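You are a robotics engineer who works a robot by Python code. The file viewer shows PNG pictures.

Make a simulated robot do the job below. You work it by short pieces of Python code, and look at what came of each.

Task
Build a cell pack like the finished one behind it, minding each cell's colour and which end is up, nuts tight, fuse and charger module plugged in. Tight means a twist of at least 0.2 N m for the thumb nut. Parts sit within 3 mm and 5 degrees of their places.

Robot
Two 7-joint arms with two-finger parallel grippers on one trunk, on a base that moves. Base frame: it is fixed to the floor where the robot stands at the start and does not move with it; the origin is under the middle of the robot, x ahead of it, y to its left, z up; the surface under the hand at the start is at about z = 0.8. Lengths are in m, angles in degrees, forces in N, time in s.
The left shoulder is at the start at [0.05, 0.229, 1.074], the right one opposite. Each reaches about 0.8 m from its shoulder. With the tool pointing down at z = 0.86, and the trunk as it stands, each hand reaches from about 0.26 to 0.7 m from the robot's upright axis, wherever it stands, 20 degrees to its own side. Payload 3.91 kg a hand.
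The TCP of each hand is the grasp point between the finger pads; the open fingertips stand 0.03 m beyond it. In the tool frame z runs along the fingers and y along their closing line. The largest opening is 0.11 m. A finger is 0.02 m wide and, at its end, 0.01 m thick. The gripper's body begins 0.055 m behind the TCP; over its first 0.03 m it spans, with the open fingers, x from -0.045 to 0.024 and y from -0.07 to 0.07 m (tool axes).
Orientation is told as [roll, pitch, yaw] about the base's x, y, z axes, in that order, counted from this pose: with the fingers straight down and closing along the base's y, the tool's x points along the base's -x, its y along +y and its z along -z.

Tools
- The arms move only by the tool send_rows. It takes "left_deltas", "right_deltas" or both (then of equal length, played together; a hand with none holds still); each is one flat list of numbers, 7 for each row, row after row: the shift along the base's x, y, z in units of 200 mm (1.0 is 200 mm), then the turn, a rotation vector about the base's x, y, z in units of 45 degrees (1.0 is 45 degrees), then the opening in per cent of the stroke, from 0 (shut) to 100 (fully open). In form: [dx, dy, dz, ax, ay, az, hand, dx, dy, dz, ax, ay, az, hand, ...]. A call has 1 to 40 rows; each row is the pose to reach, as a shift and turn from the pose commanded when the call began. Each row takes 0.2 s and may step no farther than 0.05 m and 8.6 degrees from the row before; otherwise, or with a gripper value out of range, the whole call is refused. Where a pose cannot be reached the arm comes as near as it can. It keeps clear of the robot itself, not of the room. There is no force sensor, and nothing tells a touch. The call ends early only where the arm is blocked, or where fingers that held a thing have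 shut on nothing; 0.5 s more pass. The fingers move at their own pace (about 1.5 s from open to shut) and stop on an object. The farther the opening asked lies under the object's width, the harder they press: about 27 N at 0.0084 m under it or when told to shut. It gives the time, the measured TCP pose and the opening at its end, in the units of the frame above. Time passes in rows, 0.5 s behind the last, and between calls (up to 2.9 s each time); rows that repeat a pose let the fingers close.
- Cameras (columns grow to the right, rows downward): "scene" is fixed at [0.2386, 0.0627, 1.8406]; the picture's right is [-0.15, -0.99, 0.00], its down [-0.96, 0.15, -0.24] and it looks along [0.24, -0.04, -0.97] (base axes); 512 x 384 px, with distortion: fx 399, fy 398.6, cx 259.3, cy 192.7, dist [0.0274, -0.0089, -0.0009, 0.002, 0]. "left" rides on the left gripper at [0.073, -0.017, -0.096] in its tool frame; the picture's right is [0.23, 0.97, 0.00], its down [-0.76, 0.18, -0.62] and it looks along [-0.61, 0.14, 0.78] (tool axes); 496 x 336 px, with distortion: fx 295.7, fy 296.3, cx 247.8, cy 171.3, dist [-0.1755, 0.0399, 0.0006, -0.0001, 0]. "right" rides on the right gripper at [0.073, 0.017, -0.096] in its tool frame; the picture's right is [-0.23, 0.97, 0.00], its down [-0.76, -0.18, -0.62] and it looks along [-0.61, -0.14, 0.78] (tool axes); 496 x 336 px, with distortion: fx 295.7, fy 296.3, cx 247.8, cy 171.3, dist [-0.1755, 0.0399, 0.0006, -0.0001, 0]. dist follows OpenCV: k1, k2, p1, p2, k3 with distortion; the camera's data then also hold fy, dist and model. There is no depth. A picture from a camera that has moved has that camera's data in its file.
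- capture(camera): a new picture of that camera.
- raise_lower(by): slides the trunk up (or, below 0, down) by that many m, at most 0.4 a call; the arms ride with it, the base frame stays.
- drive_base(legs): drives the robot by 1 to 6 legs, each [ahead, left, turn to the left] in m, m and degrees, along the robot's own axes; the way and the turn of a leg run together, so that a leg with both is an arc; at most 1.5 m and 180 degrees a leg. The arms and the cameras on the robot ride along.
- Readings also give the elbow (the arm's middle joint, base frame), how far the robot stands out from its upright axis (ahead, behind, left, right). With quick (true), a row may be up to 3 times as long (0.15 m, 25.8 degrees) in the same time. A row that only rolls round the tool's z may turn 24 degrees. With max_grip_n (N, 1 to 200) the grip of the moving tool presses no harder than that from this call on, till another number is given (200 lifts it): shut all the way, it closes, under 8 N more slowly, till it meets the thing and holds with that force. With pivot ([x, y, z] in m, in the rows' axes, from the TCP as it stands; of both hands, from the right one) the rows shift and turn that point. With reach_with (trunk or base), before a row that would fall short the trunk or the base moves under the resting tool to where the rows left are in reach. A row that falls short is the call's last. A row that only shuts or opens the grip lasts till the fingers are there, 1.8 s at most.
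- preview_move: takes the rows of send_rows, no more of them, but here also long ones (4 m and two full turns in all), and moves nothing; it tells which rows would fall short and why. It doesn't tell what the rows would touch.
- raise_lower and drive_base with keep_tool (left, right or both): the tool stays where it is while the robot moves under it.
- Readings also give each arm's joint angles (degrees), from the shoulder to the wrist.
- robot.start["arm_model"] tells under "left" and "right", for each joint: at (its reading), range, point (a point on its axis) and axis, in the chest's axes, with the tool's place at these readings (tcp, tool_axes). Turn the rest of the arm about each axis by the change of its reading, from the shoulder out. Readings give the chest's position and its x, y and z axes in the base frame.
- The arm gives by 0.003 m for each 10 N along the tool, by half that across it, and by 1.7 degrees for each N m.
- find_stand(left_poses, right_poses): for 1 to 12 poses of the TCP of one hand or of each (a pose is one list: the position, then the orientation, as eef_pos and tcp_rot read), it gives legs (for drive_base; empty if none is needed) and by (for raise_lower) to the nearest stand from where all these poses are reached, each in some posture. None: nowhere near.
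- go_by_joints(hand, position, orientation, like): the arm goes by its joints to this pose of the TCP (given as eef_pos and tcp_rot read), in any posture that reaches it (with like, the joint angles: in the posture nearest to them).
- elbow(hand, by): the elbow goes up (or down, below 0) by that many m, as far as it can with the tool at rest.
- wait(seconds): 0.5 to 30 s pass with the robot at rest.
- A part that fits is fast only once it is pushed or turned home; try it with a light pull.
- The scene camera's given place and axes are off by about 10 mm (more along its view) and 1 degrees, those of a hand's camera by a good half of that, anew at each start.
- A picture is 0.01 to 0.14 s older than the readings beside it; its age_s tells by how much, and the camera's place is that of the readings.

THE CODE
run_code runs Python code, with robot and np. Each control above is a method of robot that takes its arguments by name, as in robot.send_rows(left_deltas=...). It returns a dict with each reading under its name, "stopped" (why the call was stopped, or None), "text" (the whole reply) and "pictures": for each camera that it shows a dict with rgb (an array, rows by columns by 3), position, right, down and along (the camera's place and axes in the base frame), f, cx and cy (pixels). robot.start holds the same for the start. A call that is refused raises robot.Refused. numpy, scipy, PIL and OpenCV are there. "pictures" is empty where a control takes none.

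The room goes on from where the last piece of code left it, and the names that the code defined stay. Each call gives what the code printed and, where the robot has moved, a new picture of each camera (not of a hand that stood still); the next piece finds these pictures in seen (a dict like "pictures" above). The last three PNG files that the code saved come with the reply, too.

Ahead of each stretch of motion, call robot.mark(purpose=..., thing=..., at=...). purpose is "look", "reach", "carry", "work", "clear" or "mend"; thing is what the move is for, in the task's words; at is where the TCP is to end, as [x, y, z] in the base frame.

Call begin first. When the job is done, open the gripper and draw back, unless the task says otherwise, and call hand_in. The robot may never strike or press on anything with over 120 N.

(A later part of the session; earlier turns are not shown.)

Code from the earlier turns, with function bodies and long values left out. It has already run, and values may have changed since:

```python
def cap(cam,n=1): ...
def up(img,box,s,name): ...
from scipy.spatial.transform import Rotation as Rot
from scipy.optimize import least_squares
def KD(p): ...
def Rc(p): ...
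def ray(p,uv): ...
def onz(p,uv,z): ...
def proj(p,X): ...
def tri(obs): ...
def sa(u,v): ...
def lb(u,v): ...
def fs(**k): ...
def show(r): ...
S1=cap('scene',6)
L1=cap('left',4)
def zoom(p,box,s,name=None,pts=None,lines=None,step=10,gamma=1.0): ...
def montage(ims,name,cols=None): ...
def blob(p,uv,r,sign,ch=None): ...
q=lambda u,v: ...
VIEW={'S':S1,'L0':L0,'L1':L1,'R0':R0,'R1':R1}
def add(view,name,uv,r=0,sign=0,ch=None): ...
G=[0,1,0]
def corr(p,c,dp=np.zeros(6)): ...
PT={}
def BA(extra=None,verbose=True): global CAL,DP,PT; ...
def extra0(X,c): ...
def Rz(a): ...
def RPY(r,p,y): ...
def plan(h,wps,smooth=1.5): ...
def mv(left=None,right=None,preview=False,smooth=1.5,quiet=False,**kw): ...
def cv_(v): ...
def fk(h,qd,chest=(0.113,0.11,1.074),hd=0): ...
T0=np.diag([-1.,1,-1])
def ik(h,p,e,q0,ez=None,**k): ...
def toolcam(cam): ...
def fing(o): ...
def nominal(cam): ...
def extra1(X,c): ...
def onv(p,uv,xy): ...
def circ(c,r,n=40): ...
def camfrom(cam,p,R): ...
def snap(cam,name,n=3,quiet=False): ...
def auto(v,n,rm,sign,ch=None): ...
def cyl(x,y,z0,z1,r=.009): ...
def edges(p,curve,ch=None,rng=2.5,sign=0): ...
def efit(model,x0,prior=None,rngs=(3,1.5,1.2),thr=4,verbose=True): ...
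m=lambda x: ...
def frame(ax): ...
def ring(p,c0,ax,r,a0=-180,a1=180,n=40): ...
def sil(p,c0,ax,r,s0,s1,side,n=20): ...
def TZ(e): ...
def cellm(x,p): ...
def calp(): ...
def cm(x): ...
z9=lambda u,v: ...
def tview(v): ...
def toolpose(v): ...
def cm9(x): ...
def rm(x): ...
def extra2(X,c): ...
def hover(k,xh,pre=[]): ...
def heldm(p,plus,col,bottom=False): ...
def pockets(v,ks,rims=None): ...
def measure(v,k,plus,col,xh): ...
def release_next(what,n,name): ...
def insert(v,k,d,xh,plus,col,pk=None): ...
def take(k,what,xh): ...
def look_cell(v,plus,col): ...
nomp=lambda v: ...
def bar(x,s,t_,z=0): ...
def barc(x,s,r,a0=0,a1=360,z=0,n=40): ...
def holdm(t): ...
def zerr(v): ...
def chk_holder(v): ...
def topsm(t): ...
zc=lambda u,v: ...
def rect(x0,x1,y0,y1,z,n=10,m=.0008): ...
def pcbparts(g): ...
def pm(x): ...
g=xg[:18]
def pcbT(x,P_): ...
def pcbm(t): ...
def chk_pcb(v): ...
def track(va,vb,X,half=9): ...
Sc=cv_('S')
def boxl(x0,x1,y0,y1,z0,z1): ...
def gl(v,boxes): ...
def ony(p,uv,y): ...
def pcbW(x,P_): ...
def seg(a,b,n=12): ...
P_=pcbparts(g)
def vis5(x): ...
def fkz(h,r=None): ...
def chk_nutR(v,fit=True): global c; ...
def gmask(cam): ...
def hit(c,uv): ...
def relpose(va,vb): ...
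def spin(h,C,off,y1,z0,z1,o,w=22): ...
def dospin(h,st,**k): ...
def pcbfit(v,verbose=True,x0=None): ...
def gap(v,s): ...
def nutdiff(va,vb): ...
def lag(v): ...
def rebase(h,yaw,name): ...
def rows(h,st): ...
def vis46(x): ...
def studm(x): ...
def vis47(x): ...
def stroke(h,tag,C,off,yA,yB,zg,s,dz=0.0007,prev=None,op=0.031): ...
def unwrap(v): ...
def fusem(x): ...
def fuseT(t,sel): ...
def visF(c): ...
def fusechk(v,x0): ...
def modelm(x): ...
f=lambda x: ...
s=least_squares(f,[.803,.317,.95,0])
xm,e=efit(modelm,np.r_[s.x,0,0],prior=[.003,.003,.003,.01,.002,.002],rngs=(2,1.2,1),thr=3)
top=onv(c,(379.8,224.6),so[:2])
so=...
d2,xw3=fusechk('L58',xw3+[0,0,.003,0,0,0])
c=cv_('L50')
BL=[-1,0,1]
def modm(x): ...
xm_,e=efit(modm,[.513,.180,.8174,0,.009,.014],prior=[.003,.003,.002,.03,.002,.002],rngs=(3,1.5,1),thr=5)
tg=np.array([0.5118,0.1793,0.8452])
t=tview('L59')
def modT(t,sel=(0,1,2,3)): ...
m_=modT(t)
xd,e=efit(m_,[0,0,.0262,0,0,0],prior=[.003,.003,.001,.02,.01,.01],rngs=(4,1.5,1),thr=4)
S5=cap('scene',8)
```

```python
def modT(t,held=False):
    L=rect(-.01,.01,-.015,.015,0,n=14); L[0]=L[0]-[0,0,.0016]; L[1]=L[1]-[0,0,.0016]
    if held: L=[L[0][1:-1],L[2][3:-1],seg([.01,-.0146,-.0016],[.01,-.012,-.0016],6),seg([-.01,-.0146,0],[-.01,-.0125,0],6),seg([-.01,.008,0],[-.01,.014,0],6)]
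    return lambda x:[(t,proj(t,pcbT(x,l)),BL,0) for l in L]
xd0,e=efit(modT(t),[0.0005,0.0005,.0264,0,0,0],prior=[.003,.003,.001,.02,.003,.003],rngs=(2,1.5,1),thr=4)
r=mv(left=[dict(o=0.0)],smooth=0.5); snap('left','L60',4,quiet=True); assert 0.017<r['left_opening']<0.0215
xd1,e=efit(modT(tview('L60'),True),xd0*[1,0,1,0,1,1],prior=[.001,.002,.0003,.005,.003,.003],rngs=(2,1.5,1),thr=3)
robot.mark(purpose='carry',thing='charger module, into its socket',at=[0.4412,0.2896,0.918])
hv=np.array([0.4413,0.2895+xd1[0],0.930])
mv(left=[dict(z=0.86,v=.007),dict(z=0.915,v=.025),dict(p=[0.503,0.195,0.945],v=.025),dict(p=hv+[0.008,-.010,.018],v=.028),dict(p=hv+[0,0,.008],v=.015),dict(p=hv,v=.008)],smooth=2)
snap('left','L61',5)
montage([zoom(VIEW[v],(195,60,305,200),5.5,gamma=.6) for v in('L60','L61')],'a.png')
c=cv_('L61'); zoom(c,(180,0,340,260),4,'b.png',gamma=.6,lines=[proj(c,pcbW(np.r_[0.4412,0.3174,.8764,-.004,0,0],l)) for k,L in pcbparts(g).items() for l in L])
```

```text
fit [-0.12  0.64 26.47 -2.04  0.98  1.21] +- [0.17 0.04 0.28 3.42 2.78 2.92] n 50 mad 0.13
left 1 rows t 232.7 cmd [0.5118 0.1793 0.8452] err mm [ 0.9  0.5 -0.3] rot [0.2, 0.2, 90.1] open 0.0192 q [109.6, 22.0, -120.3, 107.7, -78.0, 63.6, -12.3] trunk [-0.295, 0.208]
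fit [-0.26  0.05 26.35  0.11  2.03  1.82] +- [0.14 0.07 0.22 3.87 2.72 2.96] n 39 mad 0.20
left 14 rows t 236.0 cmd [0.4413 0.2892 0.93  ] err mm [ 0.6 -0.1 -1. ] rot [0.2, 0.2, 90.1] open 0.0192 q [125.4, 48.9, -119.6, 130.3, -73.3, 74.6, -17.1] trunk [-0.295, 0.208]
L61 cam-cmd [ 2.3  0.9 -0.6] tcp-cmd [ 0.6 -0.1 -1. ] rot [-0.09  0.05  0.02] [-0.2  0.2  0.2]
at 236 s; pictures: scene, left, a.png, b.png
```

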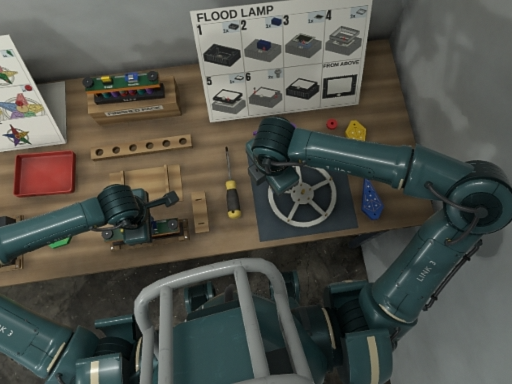

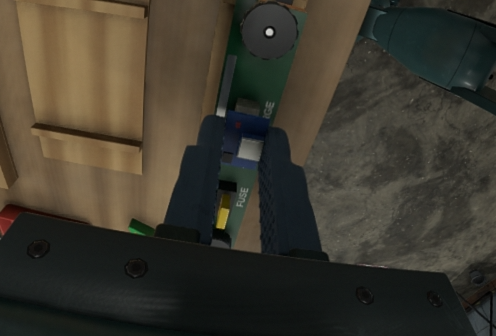

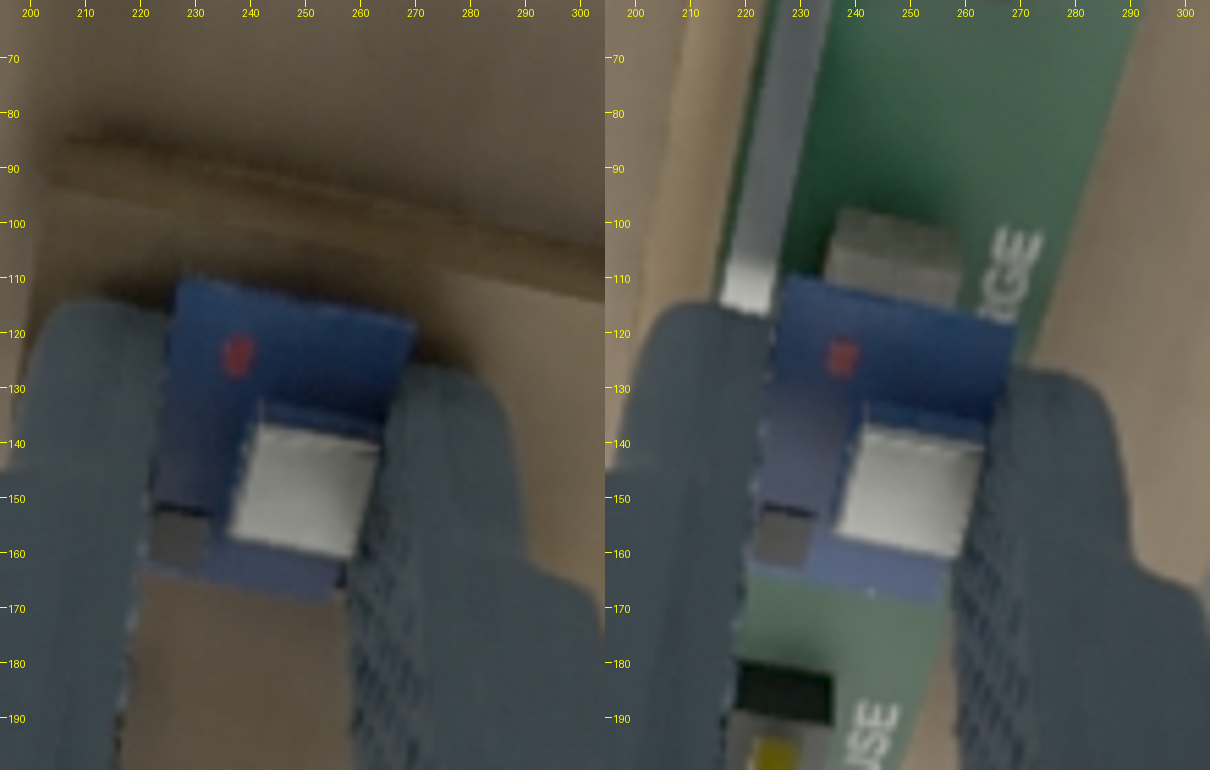

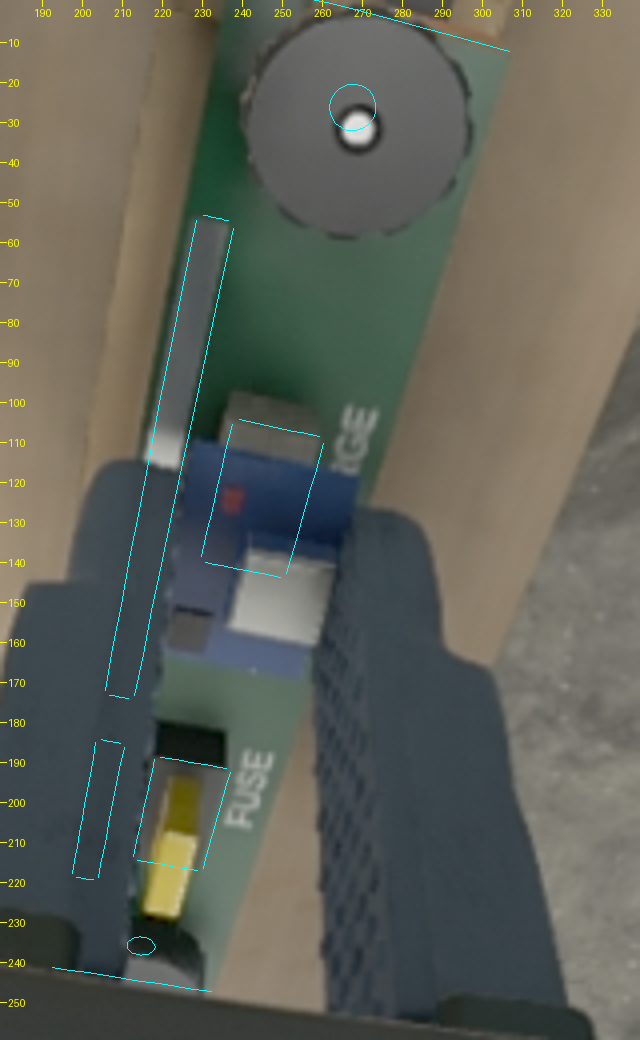

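```python
def visM(c):
    L=[P_['s1'][0],seg([g[0],-.06,0],[g[0],-.036,0],16),seg([g[1],-.06,0],[g[1],-.036,0],16),P_['fu'][0][:8],(P_['fu'][0]-[0,0,g[15]])[:8],P_['fu'][3],P_['ch'][0]-[0,0,g[10]],seg([-.017,-.07,0],[-.017,-.034,0],16),seg([-.017,0,0],[-.017,.06,0],20)]
    return lambda x:[(c,proj(c,pcbW(x,l)),None,0) for l in L]
def modchk(v,x0):
    c=cv_(v); m=visM(c); x,e=efit(m,x0,prior=[.002,.002,.003,.003,.002,.002],rngs=(3,1.2,1),thr=3)
    m2=modT(tview(v),True); xd,e=efit(m2,xd1,prior=[.0003,.002,.0006,.003,.005,.003],rngs=(2,1.2,1),thr=3)
    p,R=toolpose(v); so=pcbW(x,[-.0002,-.0278,g[10]])[0]; mt=p+R@xd[:3]; d=so-mt
    print('socket top - module top mm',(d*1e3).round(2),'yaw diff',np.degrees(x[3])-(Rot.from_matrix(R@T0).as_euler('xyz',degrees=True)[2]-90))
    zoom(c,(195,40,305,230),5,'a.png',gamma=.6,lines=[a[1] for a in m(x)+m2(xd)]); return d,x
d,xw4=modchk('L61',np.r_[0.4417,0.3177,.8764,-.004,0,0])
```

```text
fit [441.71 317.77 876.28  -2.58   0.67  -2.48] +- [0.04 0.08 0.14 0.67 1.94 1.63] n 113 mad 0.12
fit [-0.2   0.03 26.23  1.38  3.42  1.72] +- [0.16 0.06 0.26 2.35 3.95 2.96] n 39 mad 0.09
socket top - module top mm [ -0.66   0.37 -17.63] yaw diff -0.13528079007445862
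at 236 s; pictures: a.png
```

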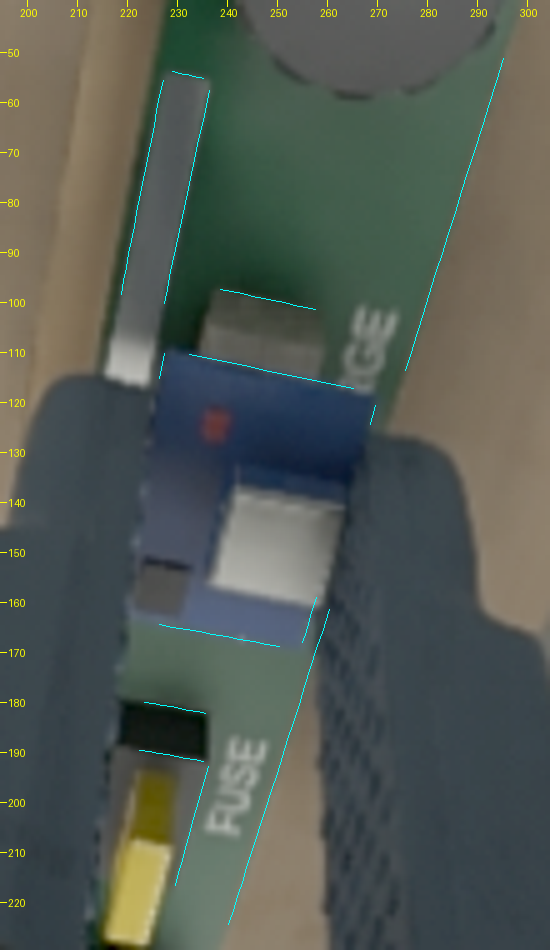

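```python
mv(left=[dict(d=[-0.00065,0.0004,-0.002],yaw=89.8,n=1),dict(d=[0,0,-0.008],v=.0035)],smooth=0.7)
snap('left','L62',4); d,xw4=modchk('L62',xw4)
```

```text
left 4 rows t 237.1 cmd [0.4407 0.2896 0.92  ] err mm [ 0.8 -0.4  3.4] rot [0.1, 0.2, 90.0] open 0.0192 q [124.5, 49.0, -120.1, 130.6, -74.6, 73.9, -16.7] trunk [-0.295, 0.208]
L62 cam-cmd [1.9 0.5 2.4] tcp-cmd [ 0.8 -0.4  3.4] rot [-0.12 -0.16  0.14] [-0.2  0.1  0.2]
fit [441.65 317.4  875.07  -3.05   1.35  -4.03] +- [0.03 0.08 0.13 0.61 1.93 1.57] n 114 mad 0.11
fit [-0.17  0.04 26.35  2.8  -1.39  1.46] +- [0.16 0.06 0.26 2.35 3.96 2.96] n 39 mad 0.09
socket top - module top mm [ -0.07  -0.13 -10.89] yaw diff -0.11665193100368629
at 237 s; pictures: scene, left, a.png
```

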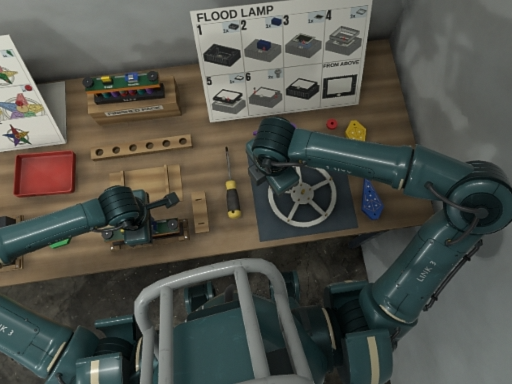

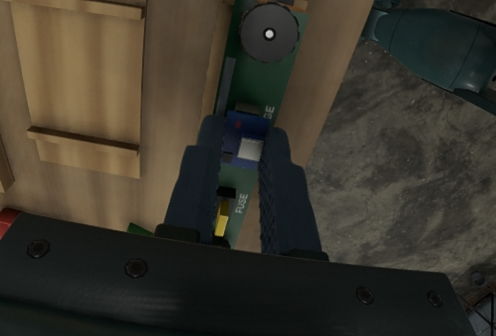

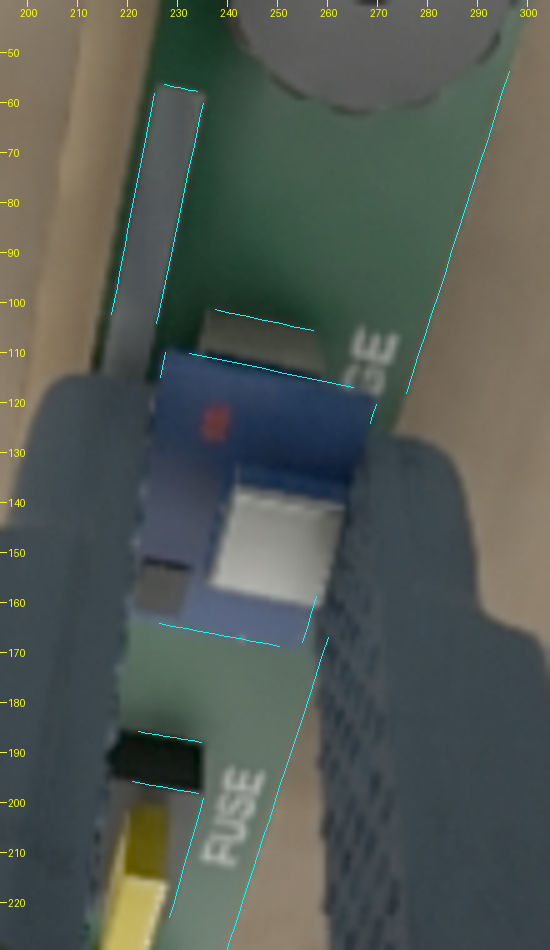

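```python
robot.mark(purpose='work',thing='charger module, pressed into its socket',at=[0.4412,0.2896,0.917])
mv(left=[dict(d=[0.0002,0,-0.0045],v=.003)],smooth=0.5)
snap('left','L63',4); d,xw4=modchk('L63',xw4); assert d[2]>-0.009
mv(left=[dict(d=[0,0,-0.0048],v=.003)],smooth=0.5)
snap('left','L64',4); d,xw4=modchk('L64',xw4+[0,0,-.001,0,0,0])
```

```text
left 3 rows t 237.9 cmd [0.4409 0.2896 0.9155] err mm [ 0.5 -0.3  2.5] rot [-0.2, 0.3, 90.0] open 0.0192 q [124.0, 49.2, -120.4, 131.0, -75.7, 73.3, -16.3] trunk [-0.295, 0.208]
L63 cam-cmd [1.8 0.5 2.3] tcp-cmd [ 0.5 -0.3  2.5] rot [-0.36 -0.2   0.06] [-0.3 -0.2  0.2]
fit [441.83 317.63 874.77  -2.89   1.91  -5.96] +- [0.03 0.08 0.12 0.6  1.93 1.53] n 114 mad 0.10
fit [-0.31 -0.04 26.45  1.29  0.05  1.63] +- [0.15 0.06 0.26 2.29 3.92 2.95] n 39 mad 0.09
socket top - module top mm [-0.09  0.02 -6.23] yaw diff -0.07362767653718819
left 3 rows t 238.6 cmd [0.4409 0.2896 0.9107] err mm [ 0.6 -0.4  7.2] rot [-0.3, 0.2, 90.0] open 0.0192 q [123.8, 49.0, -120.4, 130.8, -75.8, 73.4, -16.3] trunk [-0.295, 0.208]
L64 cam-cmd [1.8 0.5 7. ] tcp-cmd [ 0.6 -0.4  7.2] rot [-0.27 -0.25  0.06] [-0.2 -0.3  0.2]
fit [441.89 317.65 872.83  -2.87   2.68  -6.74] +- [0.03 0.08 0.12 0.59 1.93 1.52] n 114 mad 0.10
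fit [-0.32 -0.   26.5   0.81 -0.93  1.6 ] +- [0.16 0.06 0.27 2.38 3.95 2.95] n 39 mad 0.10
socket top - module top mm [-0.07  0.04 -6.13] yaw diff -0.07330094775366724
at 239 s; pictures: scene, left, a.png
```

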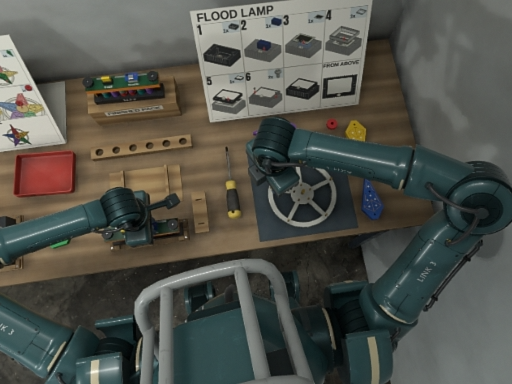

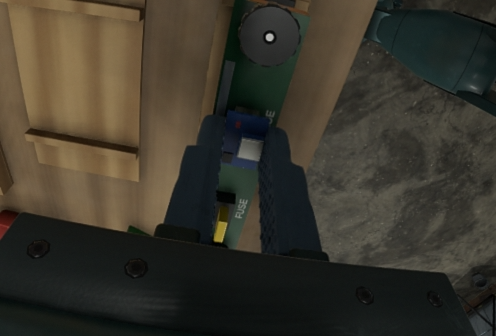

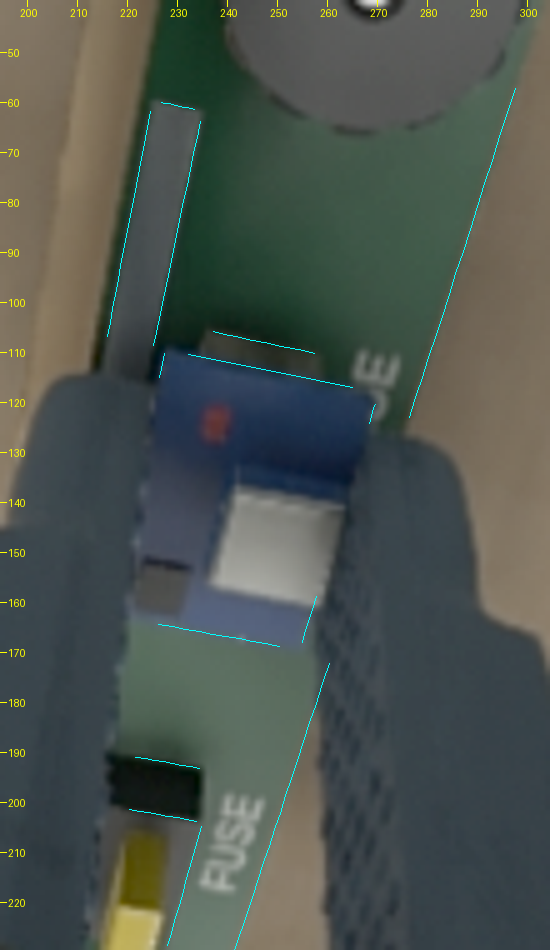

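```python
mv(left=[dict(z=0.9202,v=.004)],smooth=0.7)
snap('left','L65',4); d2,xw4=modchk('L65',xw4+[0,0,.0035,0,0,0]); assert abs(d2[2]-d[2])<0.0004
robot.mark(purpose='clear',thing='charger module',at=[0.47,0.34,1.06])
mv(left=[dict(z=0.9187,n=1),dict(o=0.036,n=2)],smooth=0.01)
mv(left=[dict(z=0.945,v=.018,o=.045),dict(p=[0.42,0.36,1.06],yaw=35,o=.11,v=.025)],smooth=2)
snap('left','L66',6); S6=cap('scene',8); c=cv_('L66')
zoom(c,(0,0,496,336),2.5,'a.png',gamma=.8,step=0)
df=np.clip(np.abs(S6['f32']/S6['f32'].mean()-S1['f32']/S1['f32'].mean())*250,0,255).astype(np.uint8)
montage([zoom(S1,(0,0,450,280),2.5,step=0),zoom(S6,(0,0,450,280),2.5,step=0)],'b.png',1)
```

```text
left 4 rows t 239.5 cmd [0.4409 0.2896 0.9202] err mm [ 0.8 -0.3 -2.1] rot [0.1, 0.3, 89.9] open 0.0192 q [123.8, 49.1, -120.1, 130.8, -75.3, 73.7, -16.4] trunk [-0.295, 0.208]
L65 cam-cmd [ 0.8  1.1 -2.7] tcp-cmd [ 0.8 -0.3 -2.1] rot [-0.27  0.07  0.05] [-0.3  0.1  0.1]
fit [441.5  317.81 876.63  -3.31   3.24  -7.66] +- [0.03 0.08 0.12 0.59 1.92 1.53] n 114 mad 0.10
fit [-0.37 -0.02 26.5   1.08  0.78  1.7 ] +- [0.15 0.06 0.26 2.3  3.94 2.96] n 39 mad 0.09
socket top - module top mm [-0.11 -0.06 -6.09] yaw diff -0.0529655041064474
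left 4 rows t 240.6 cmd [0.4409 0.2896 0.9187] err mm [-0.5  0.7 -0.4] rot [0.1, 0.3, 89.9] open 0.0362 q [123.7, 49.2, -120.1, 130.7, -75.4, 73.7, -16.6] trunk [-0.295, 0.208]
left 11 rows t 243.2 cmd [0.42 0.36 1.06] err mm [-0.3  0.3 -1. ] rot [-0.4, 0.0, 35.0] open 0.1076 q [136.6, 64.3, -105.1, 125.4, -58.1, 100.6, -83.7] trunk [-0.295, 0.208]
L66 cam-cmd [ 0.5  1.1 -1. ] tcp-cmd [-0.3  0.3 -1. ] rot [-0.3  -0.09 -0.02] [-0.33 -0.23  0.  ]
at 243 s; pictures: scene, left, a.png, b.png
```

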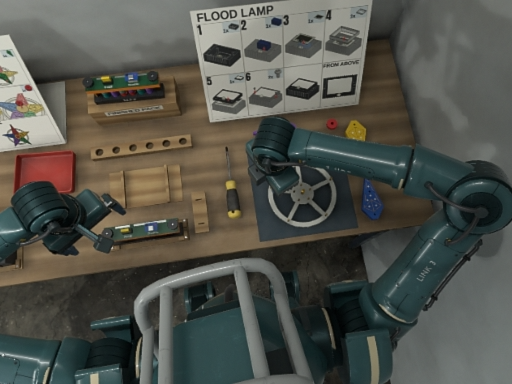

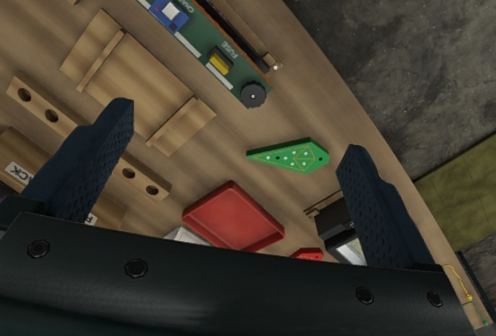

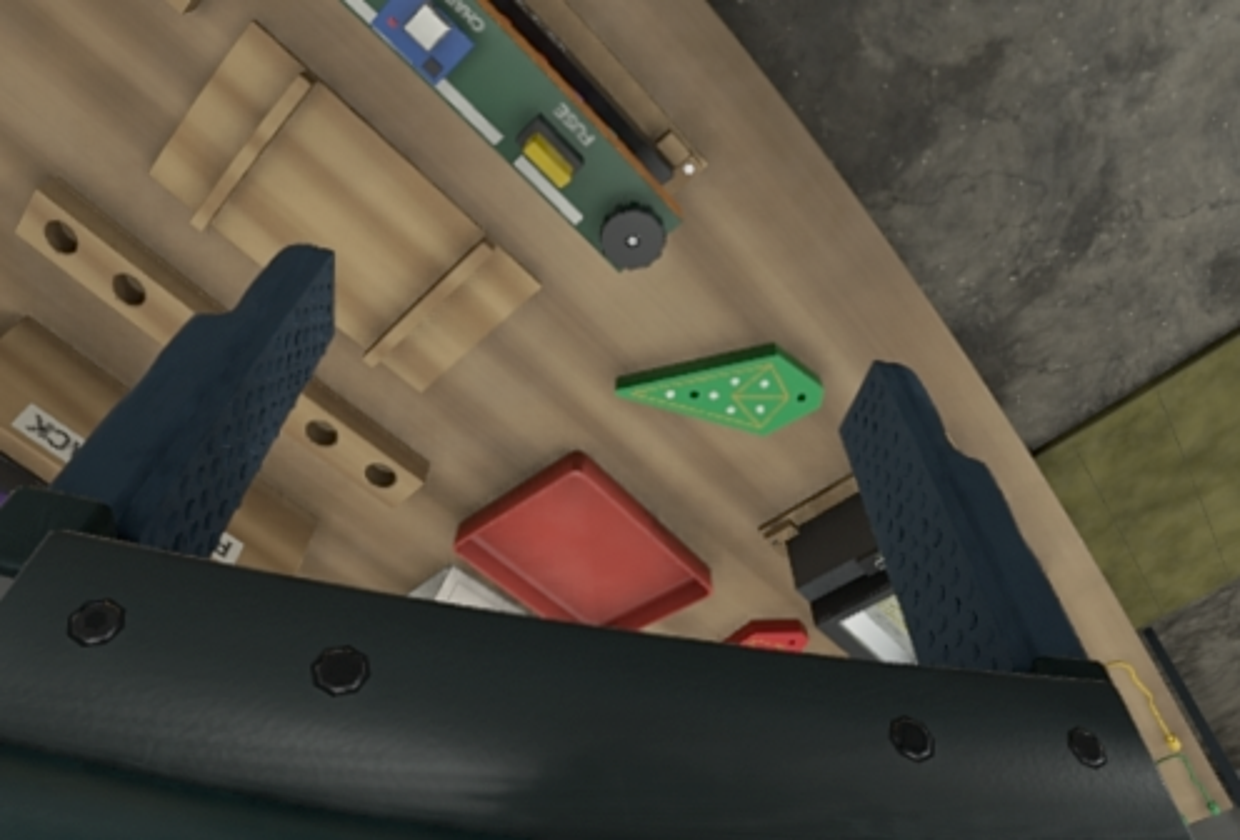

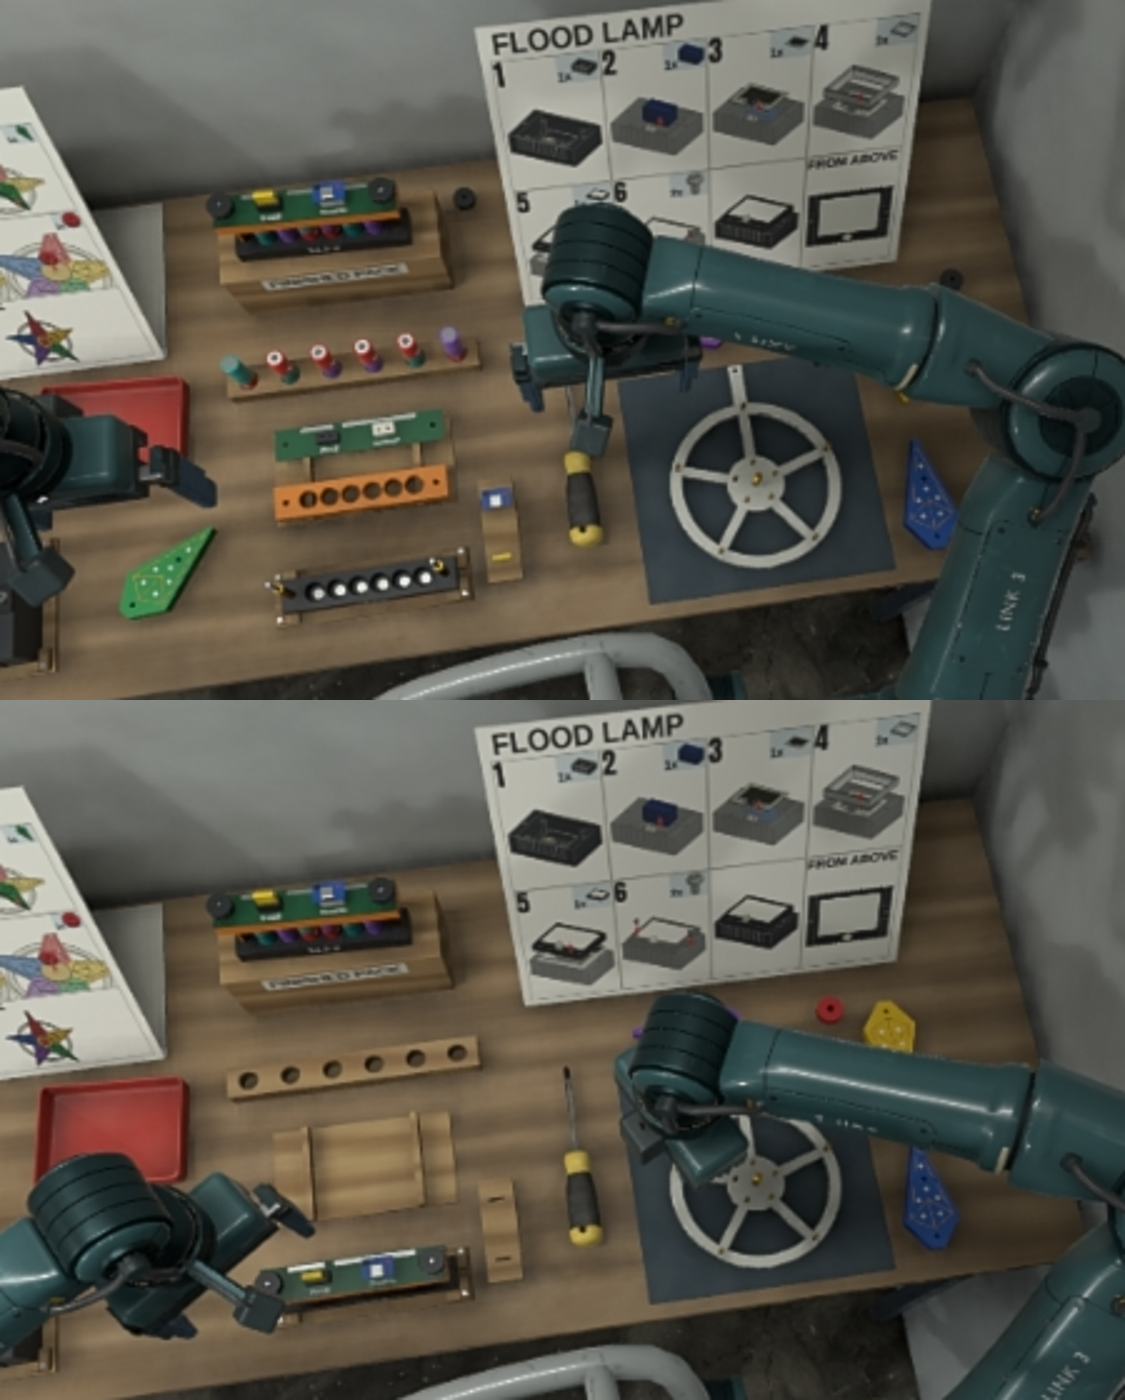

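```python
c=cv_('L66')
def visE(x):
    L=P_['s2']+[P_['s1'][2],seg([g[0],-.008,0],[g[0],.016,0]),seg([g[1],-.008,0],[g[1],.016,0]),P_['fu'][3],seg([-.017,-.015,-.0016],[-.017,.085,-.0016],30)]
    return [(c,proj(c,pcbW(x,l)),None,0) for l in L]
xe,e=efit(visE,np.r_[0.4414,0.3175,.8764,-.003,0,0],prior=[.002,.002,.001,.003,.002,.002],rngs=(3,1.2,1),thr=3)
ref=rect(-.01,.01,-.0429,-.0129,.0154,m=0)+rect(-.0026,.0026,.0225,.0415,.0224,m=0)+[circ([0,s*.078,.012],.012) for s in(-1,1)]
montage([zoom(c,(135,0,295,120),5,gamma=.7,step=0,lines=[proj(c,pcbW(xe,l)) for l in ref]),zoom(S6,(95,200,195,275),8,gamma=.7,step=0,lines=[proj(Sc,pcbW(xe,l)) for l in ref])],'a.png',1)
montage([zoom(L1,(85,200,215,250),8,step=0,gamma=.7).rotate(180),zoom(VIEW['Ls5b'],(10,45,270,145),4,step=0,gamma=.7).rotate(180)],'b.png',1)
for n,u_ in(('gh1',q(694,395)),('gh2',q(801,397))): print(n,((onz(c,blob(c,u_,3.5,-1,G),PT[n][2])-PT[n])*1e3).round(1))
```

```text
fit [442.14 316.13 876.32  -1.74  -0.57  -0.32] +- [0.14 0.09 0.47 1.34 1.95 1.95] n 114 mad 0.06
gh1 [3.2 2.2 0. ]
gh2 [-1.4 -2.1  0. ]
at 243 s; pictures: a.png, b.png
```

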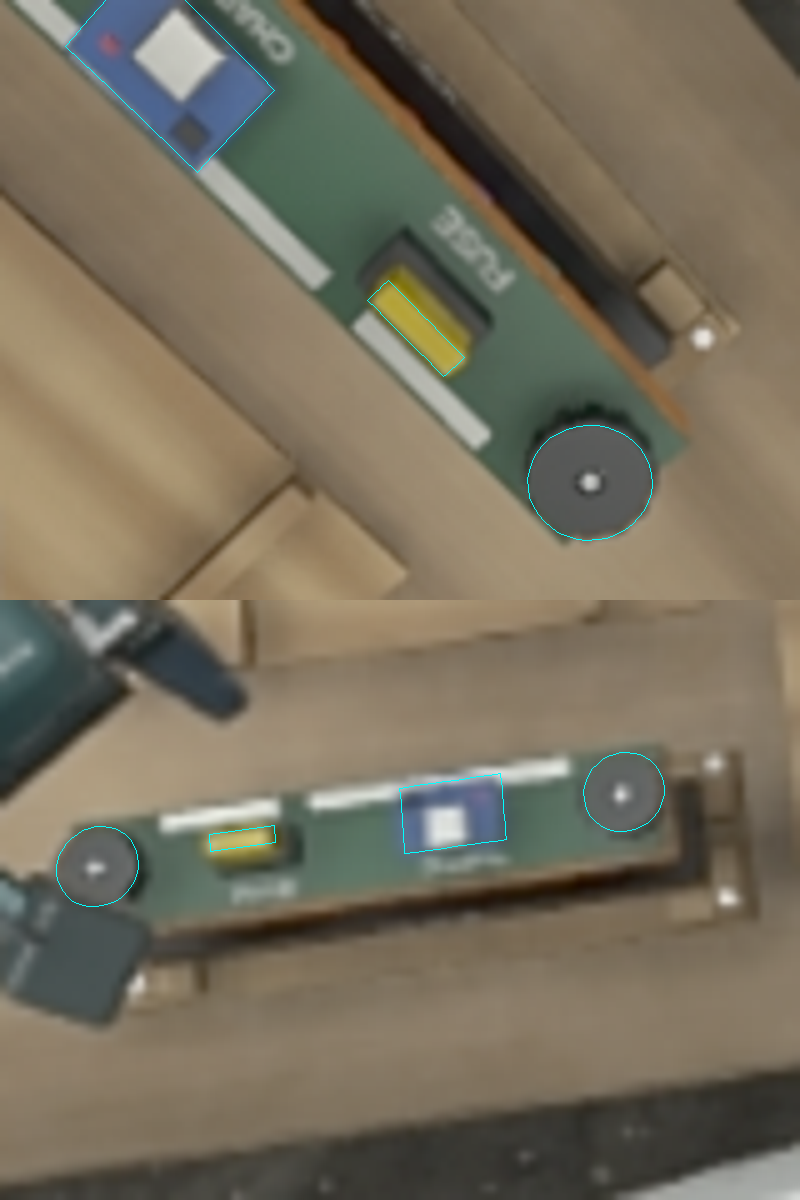

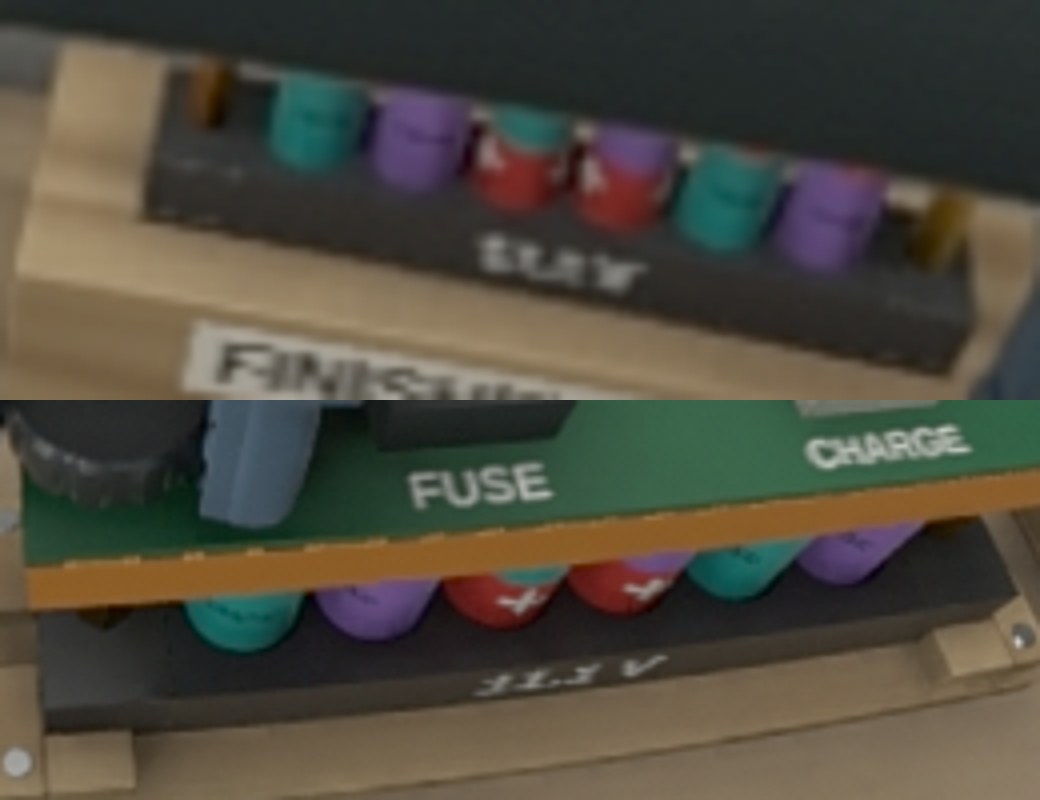

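Request:
hand_in()

```text
Handed in.
```

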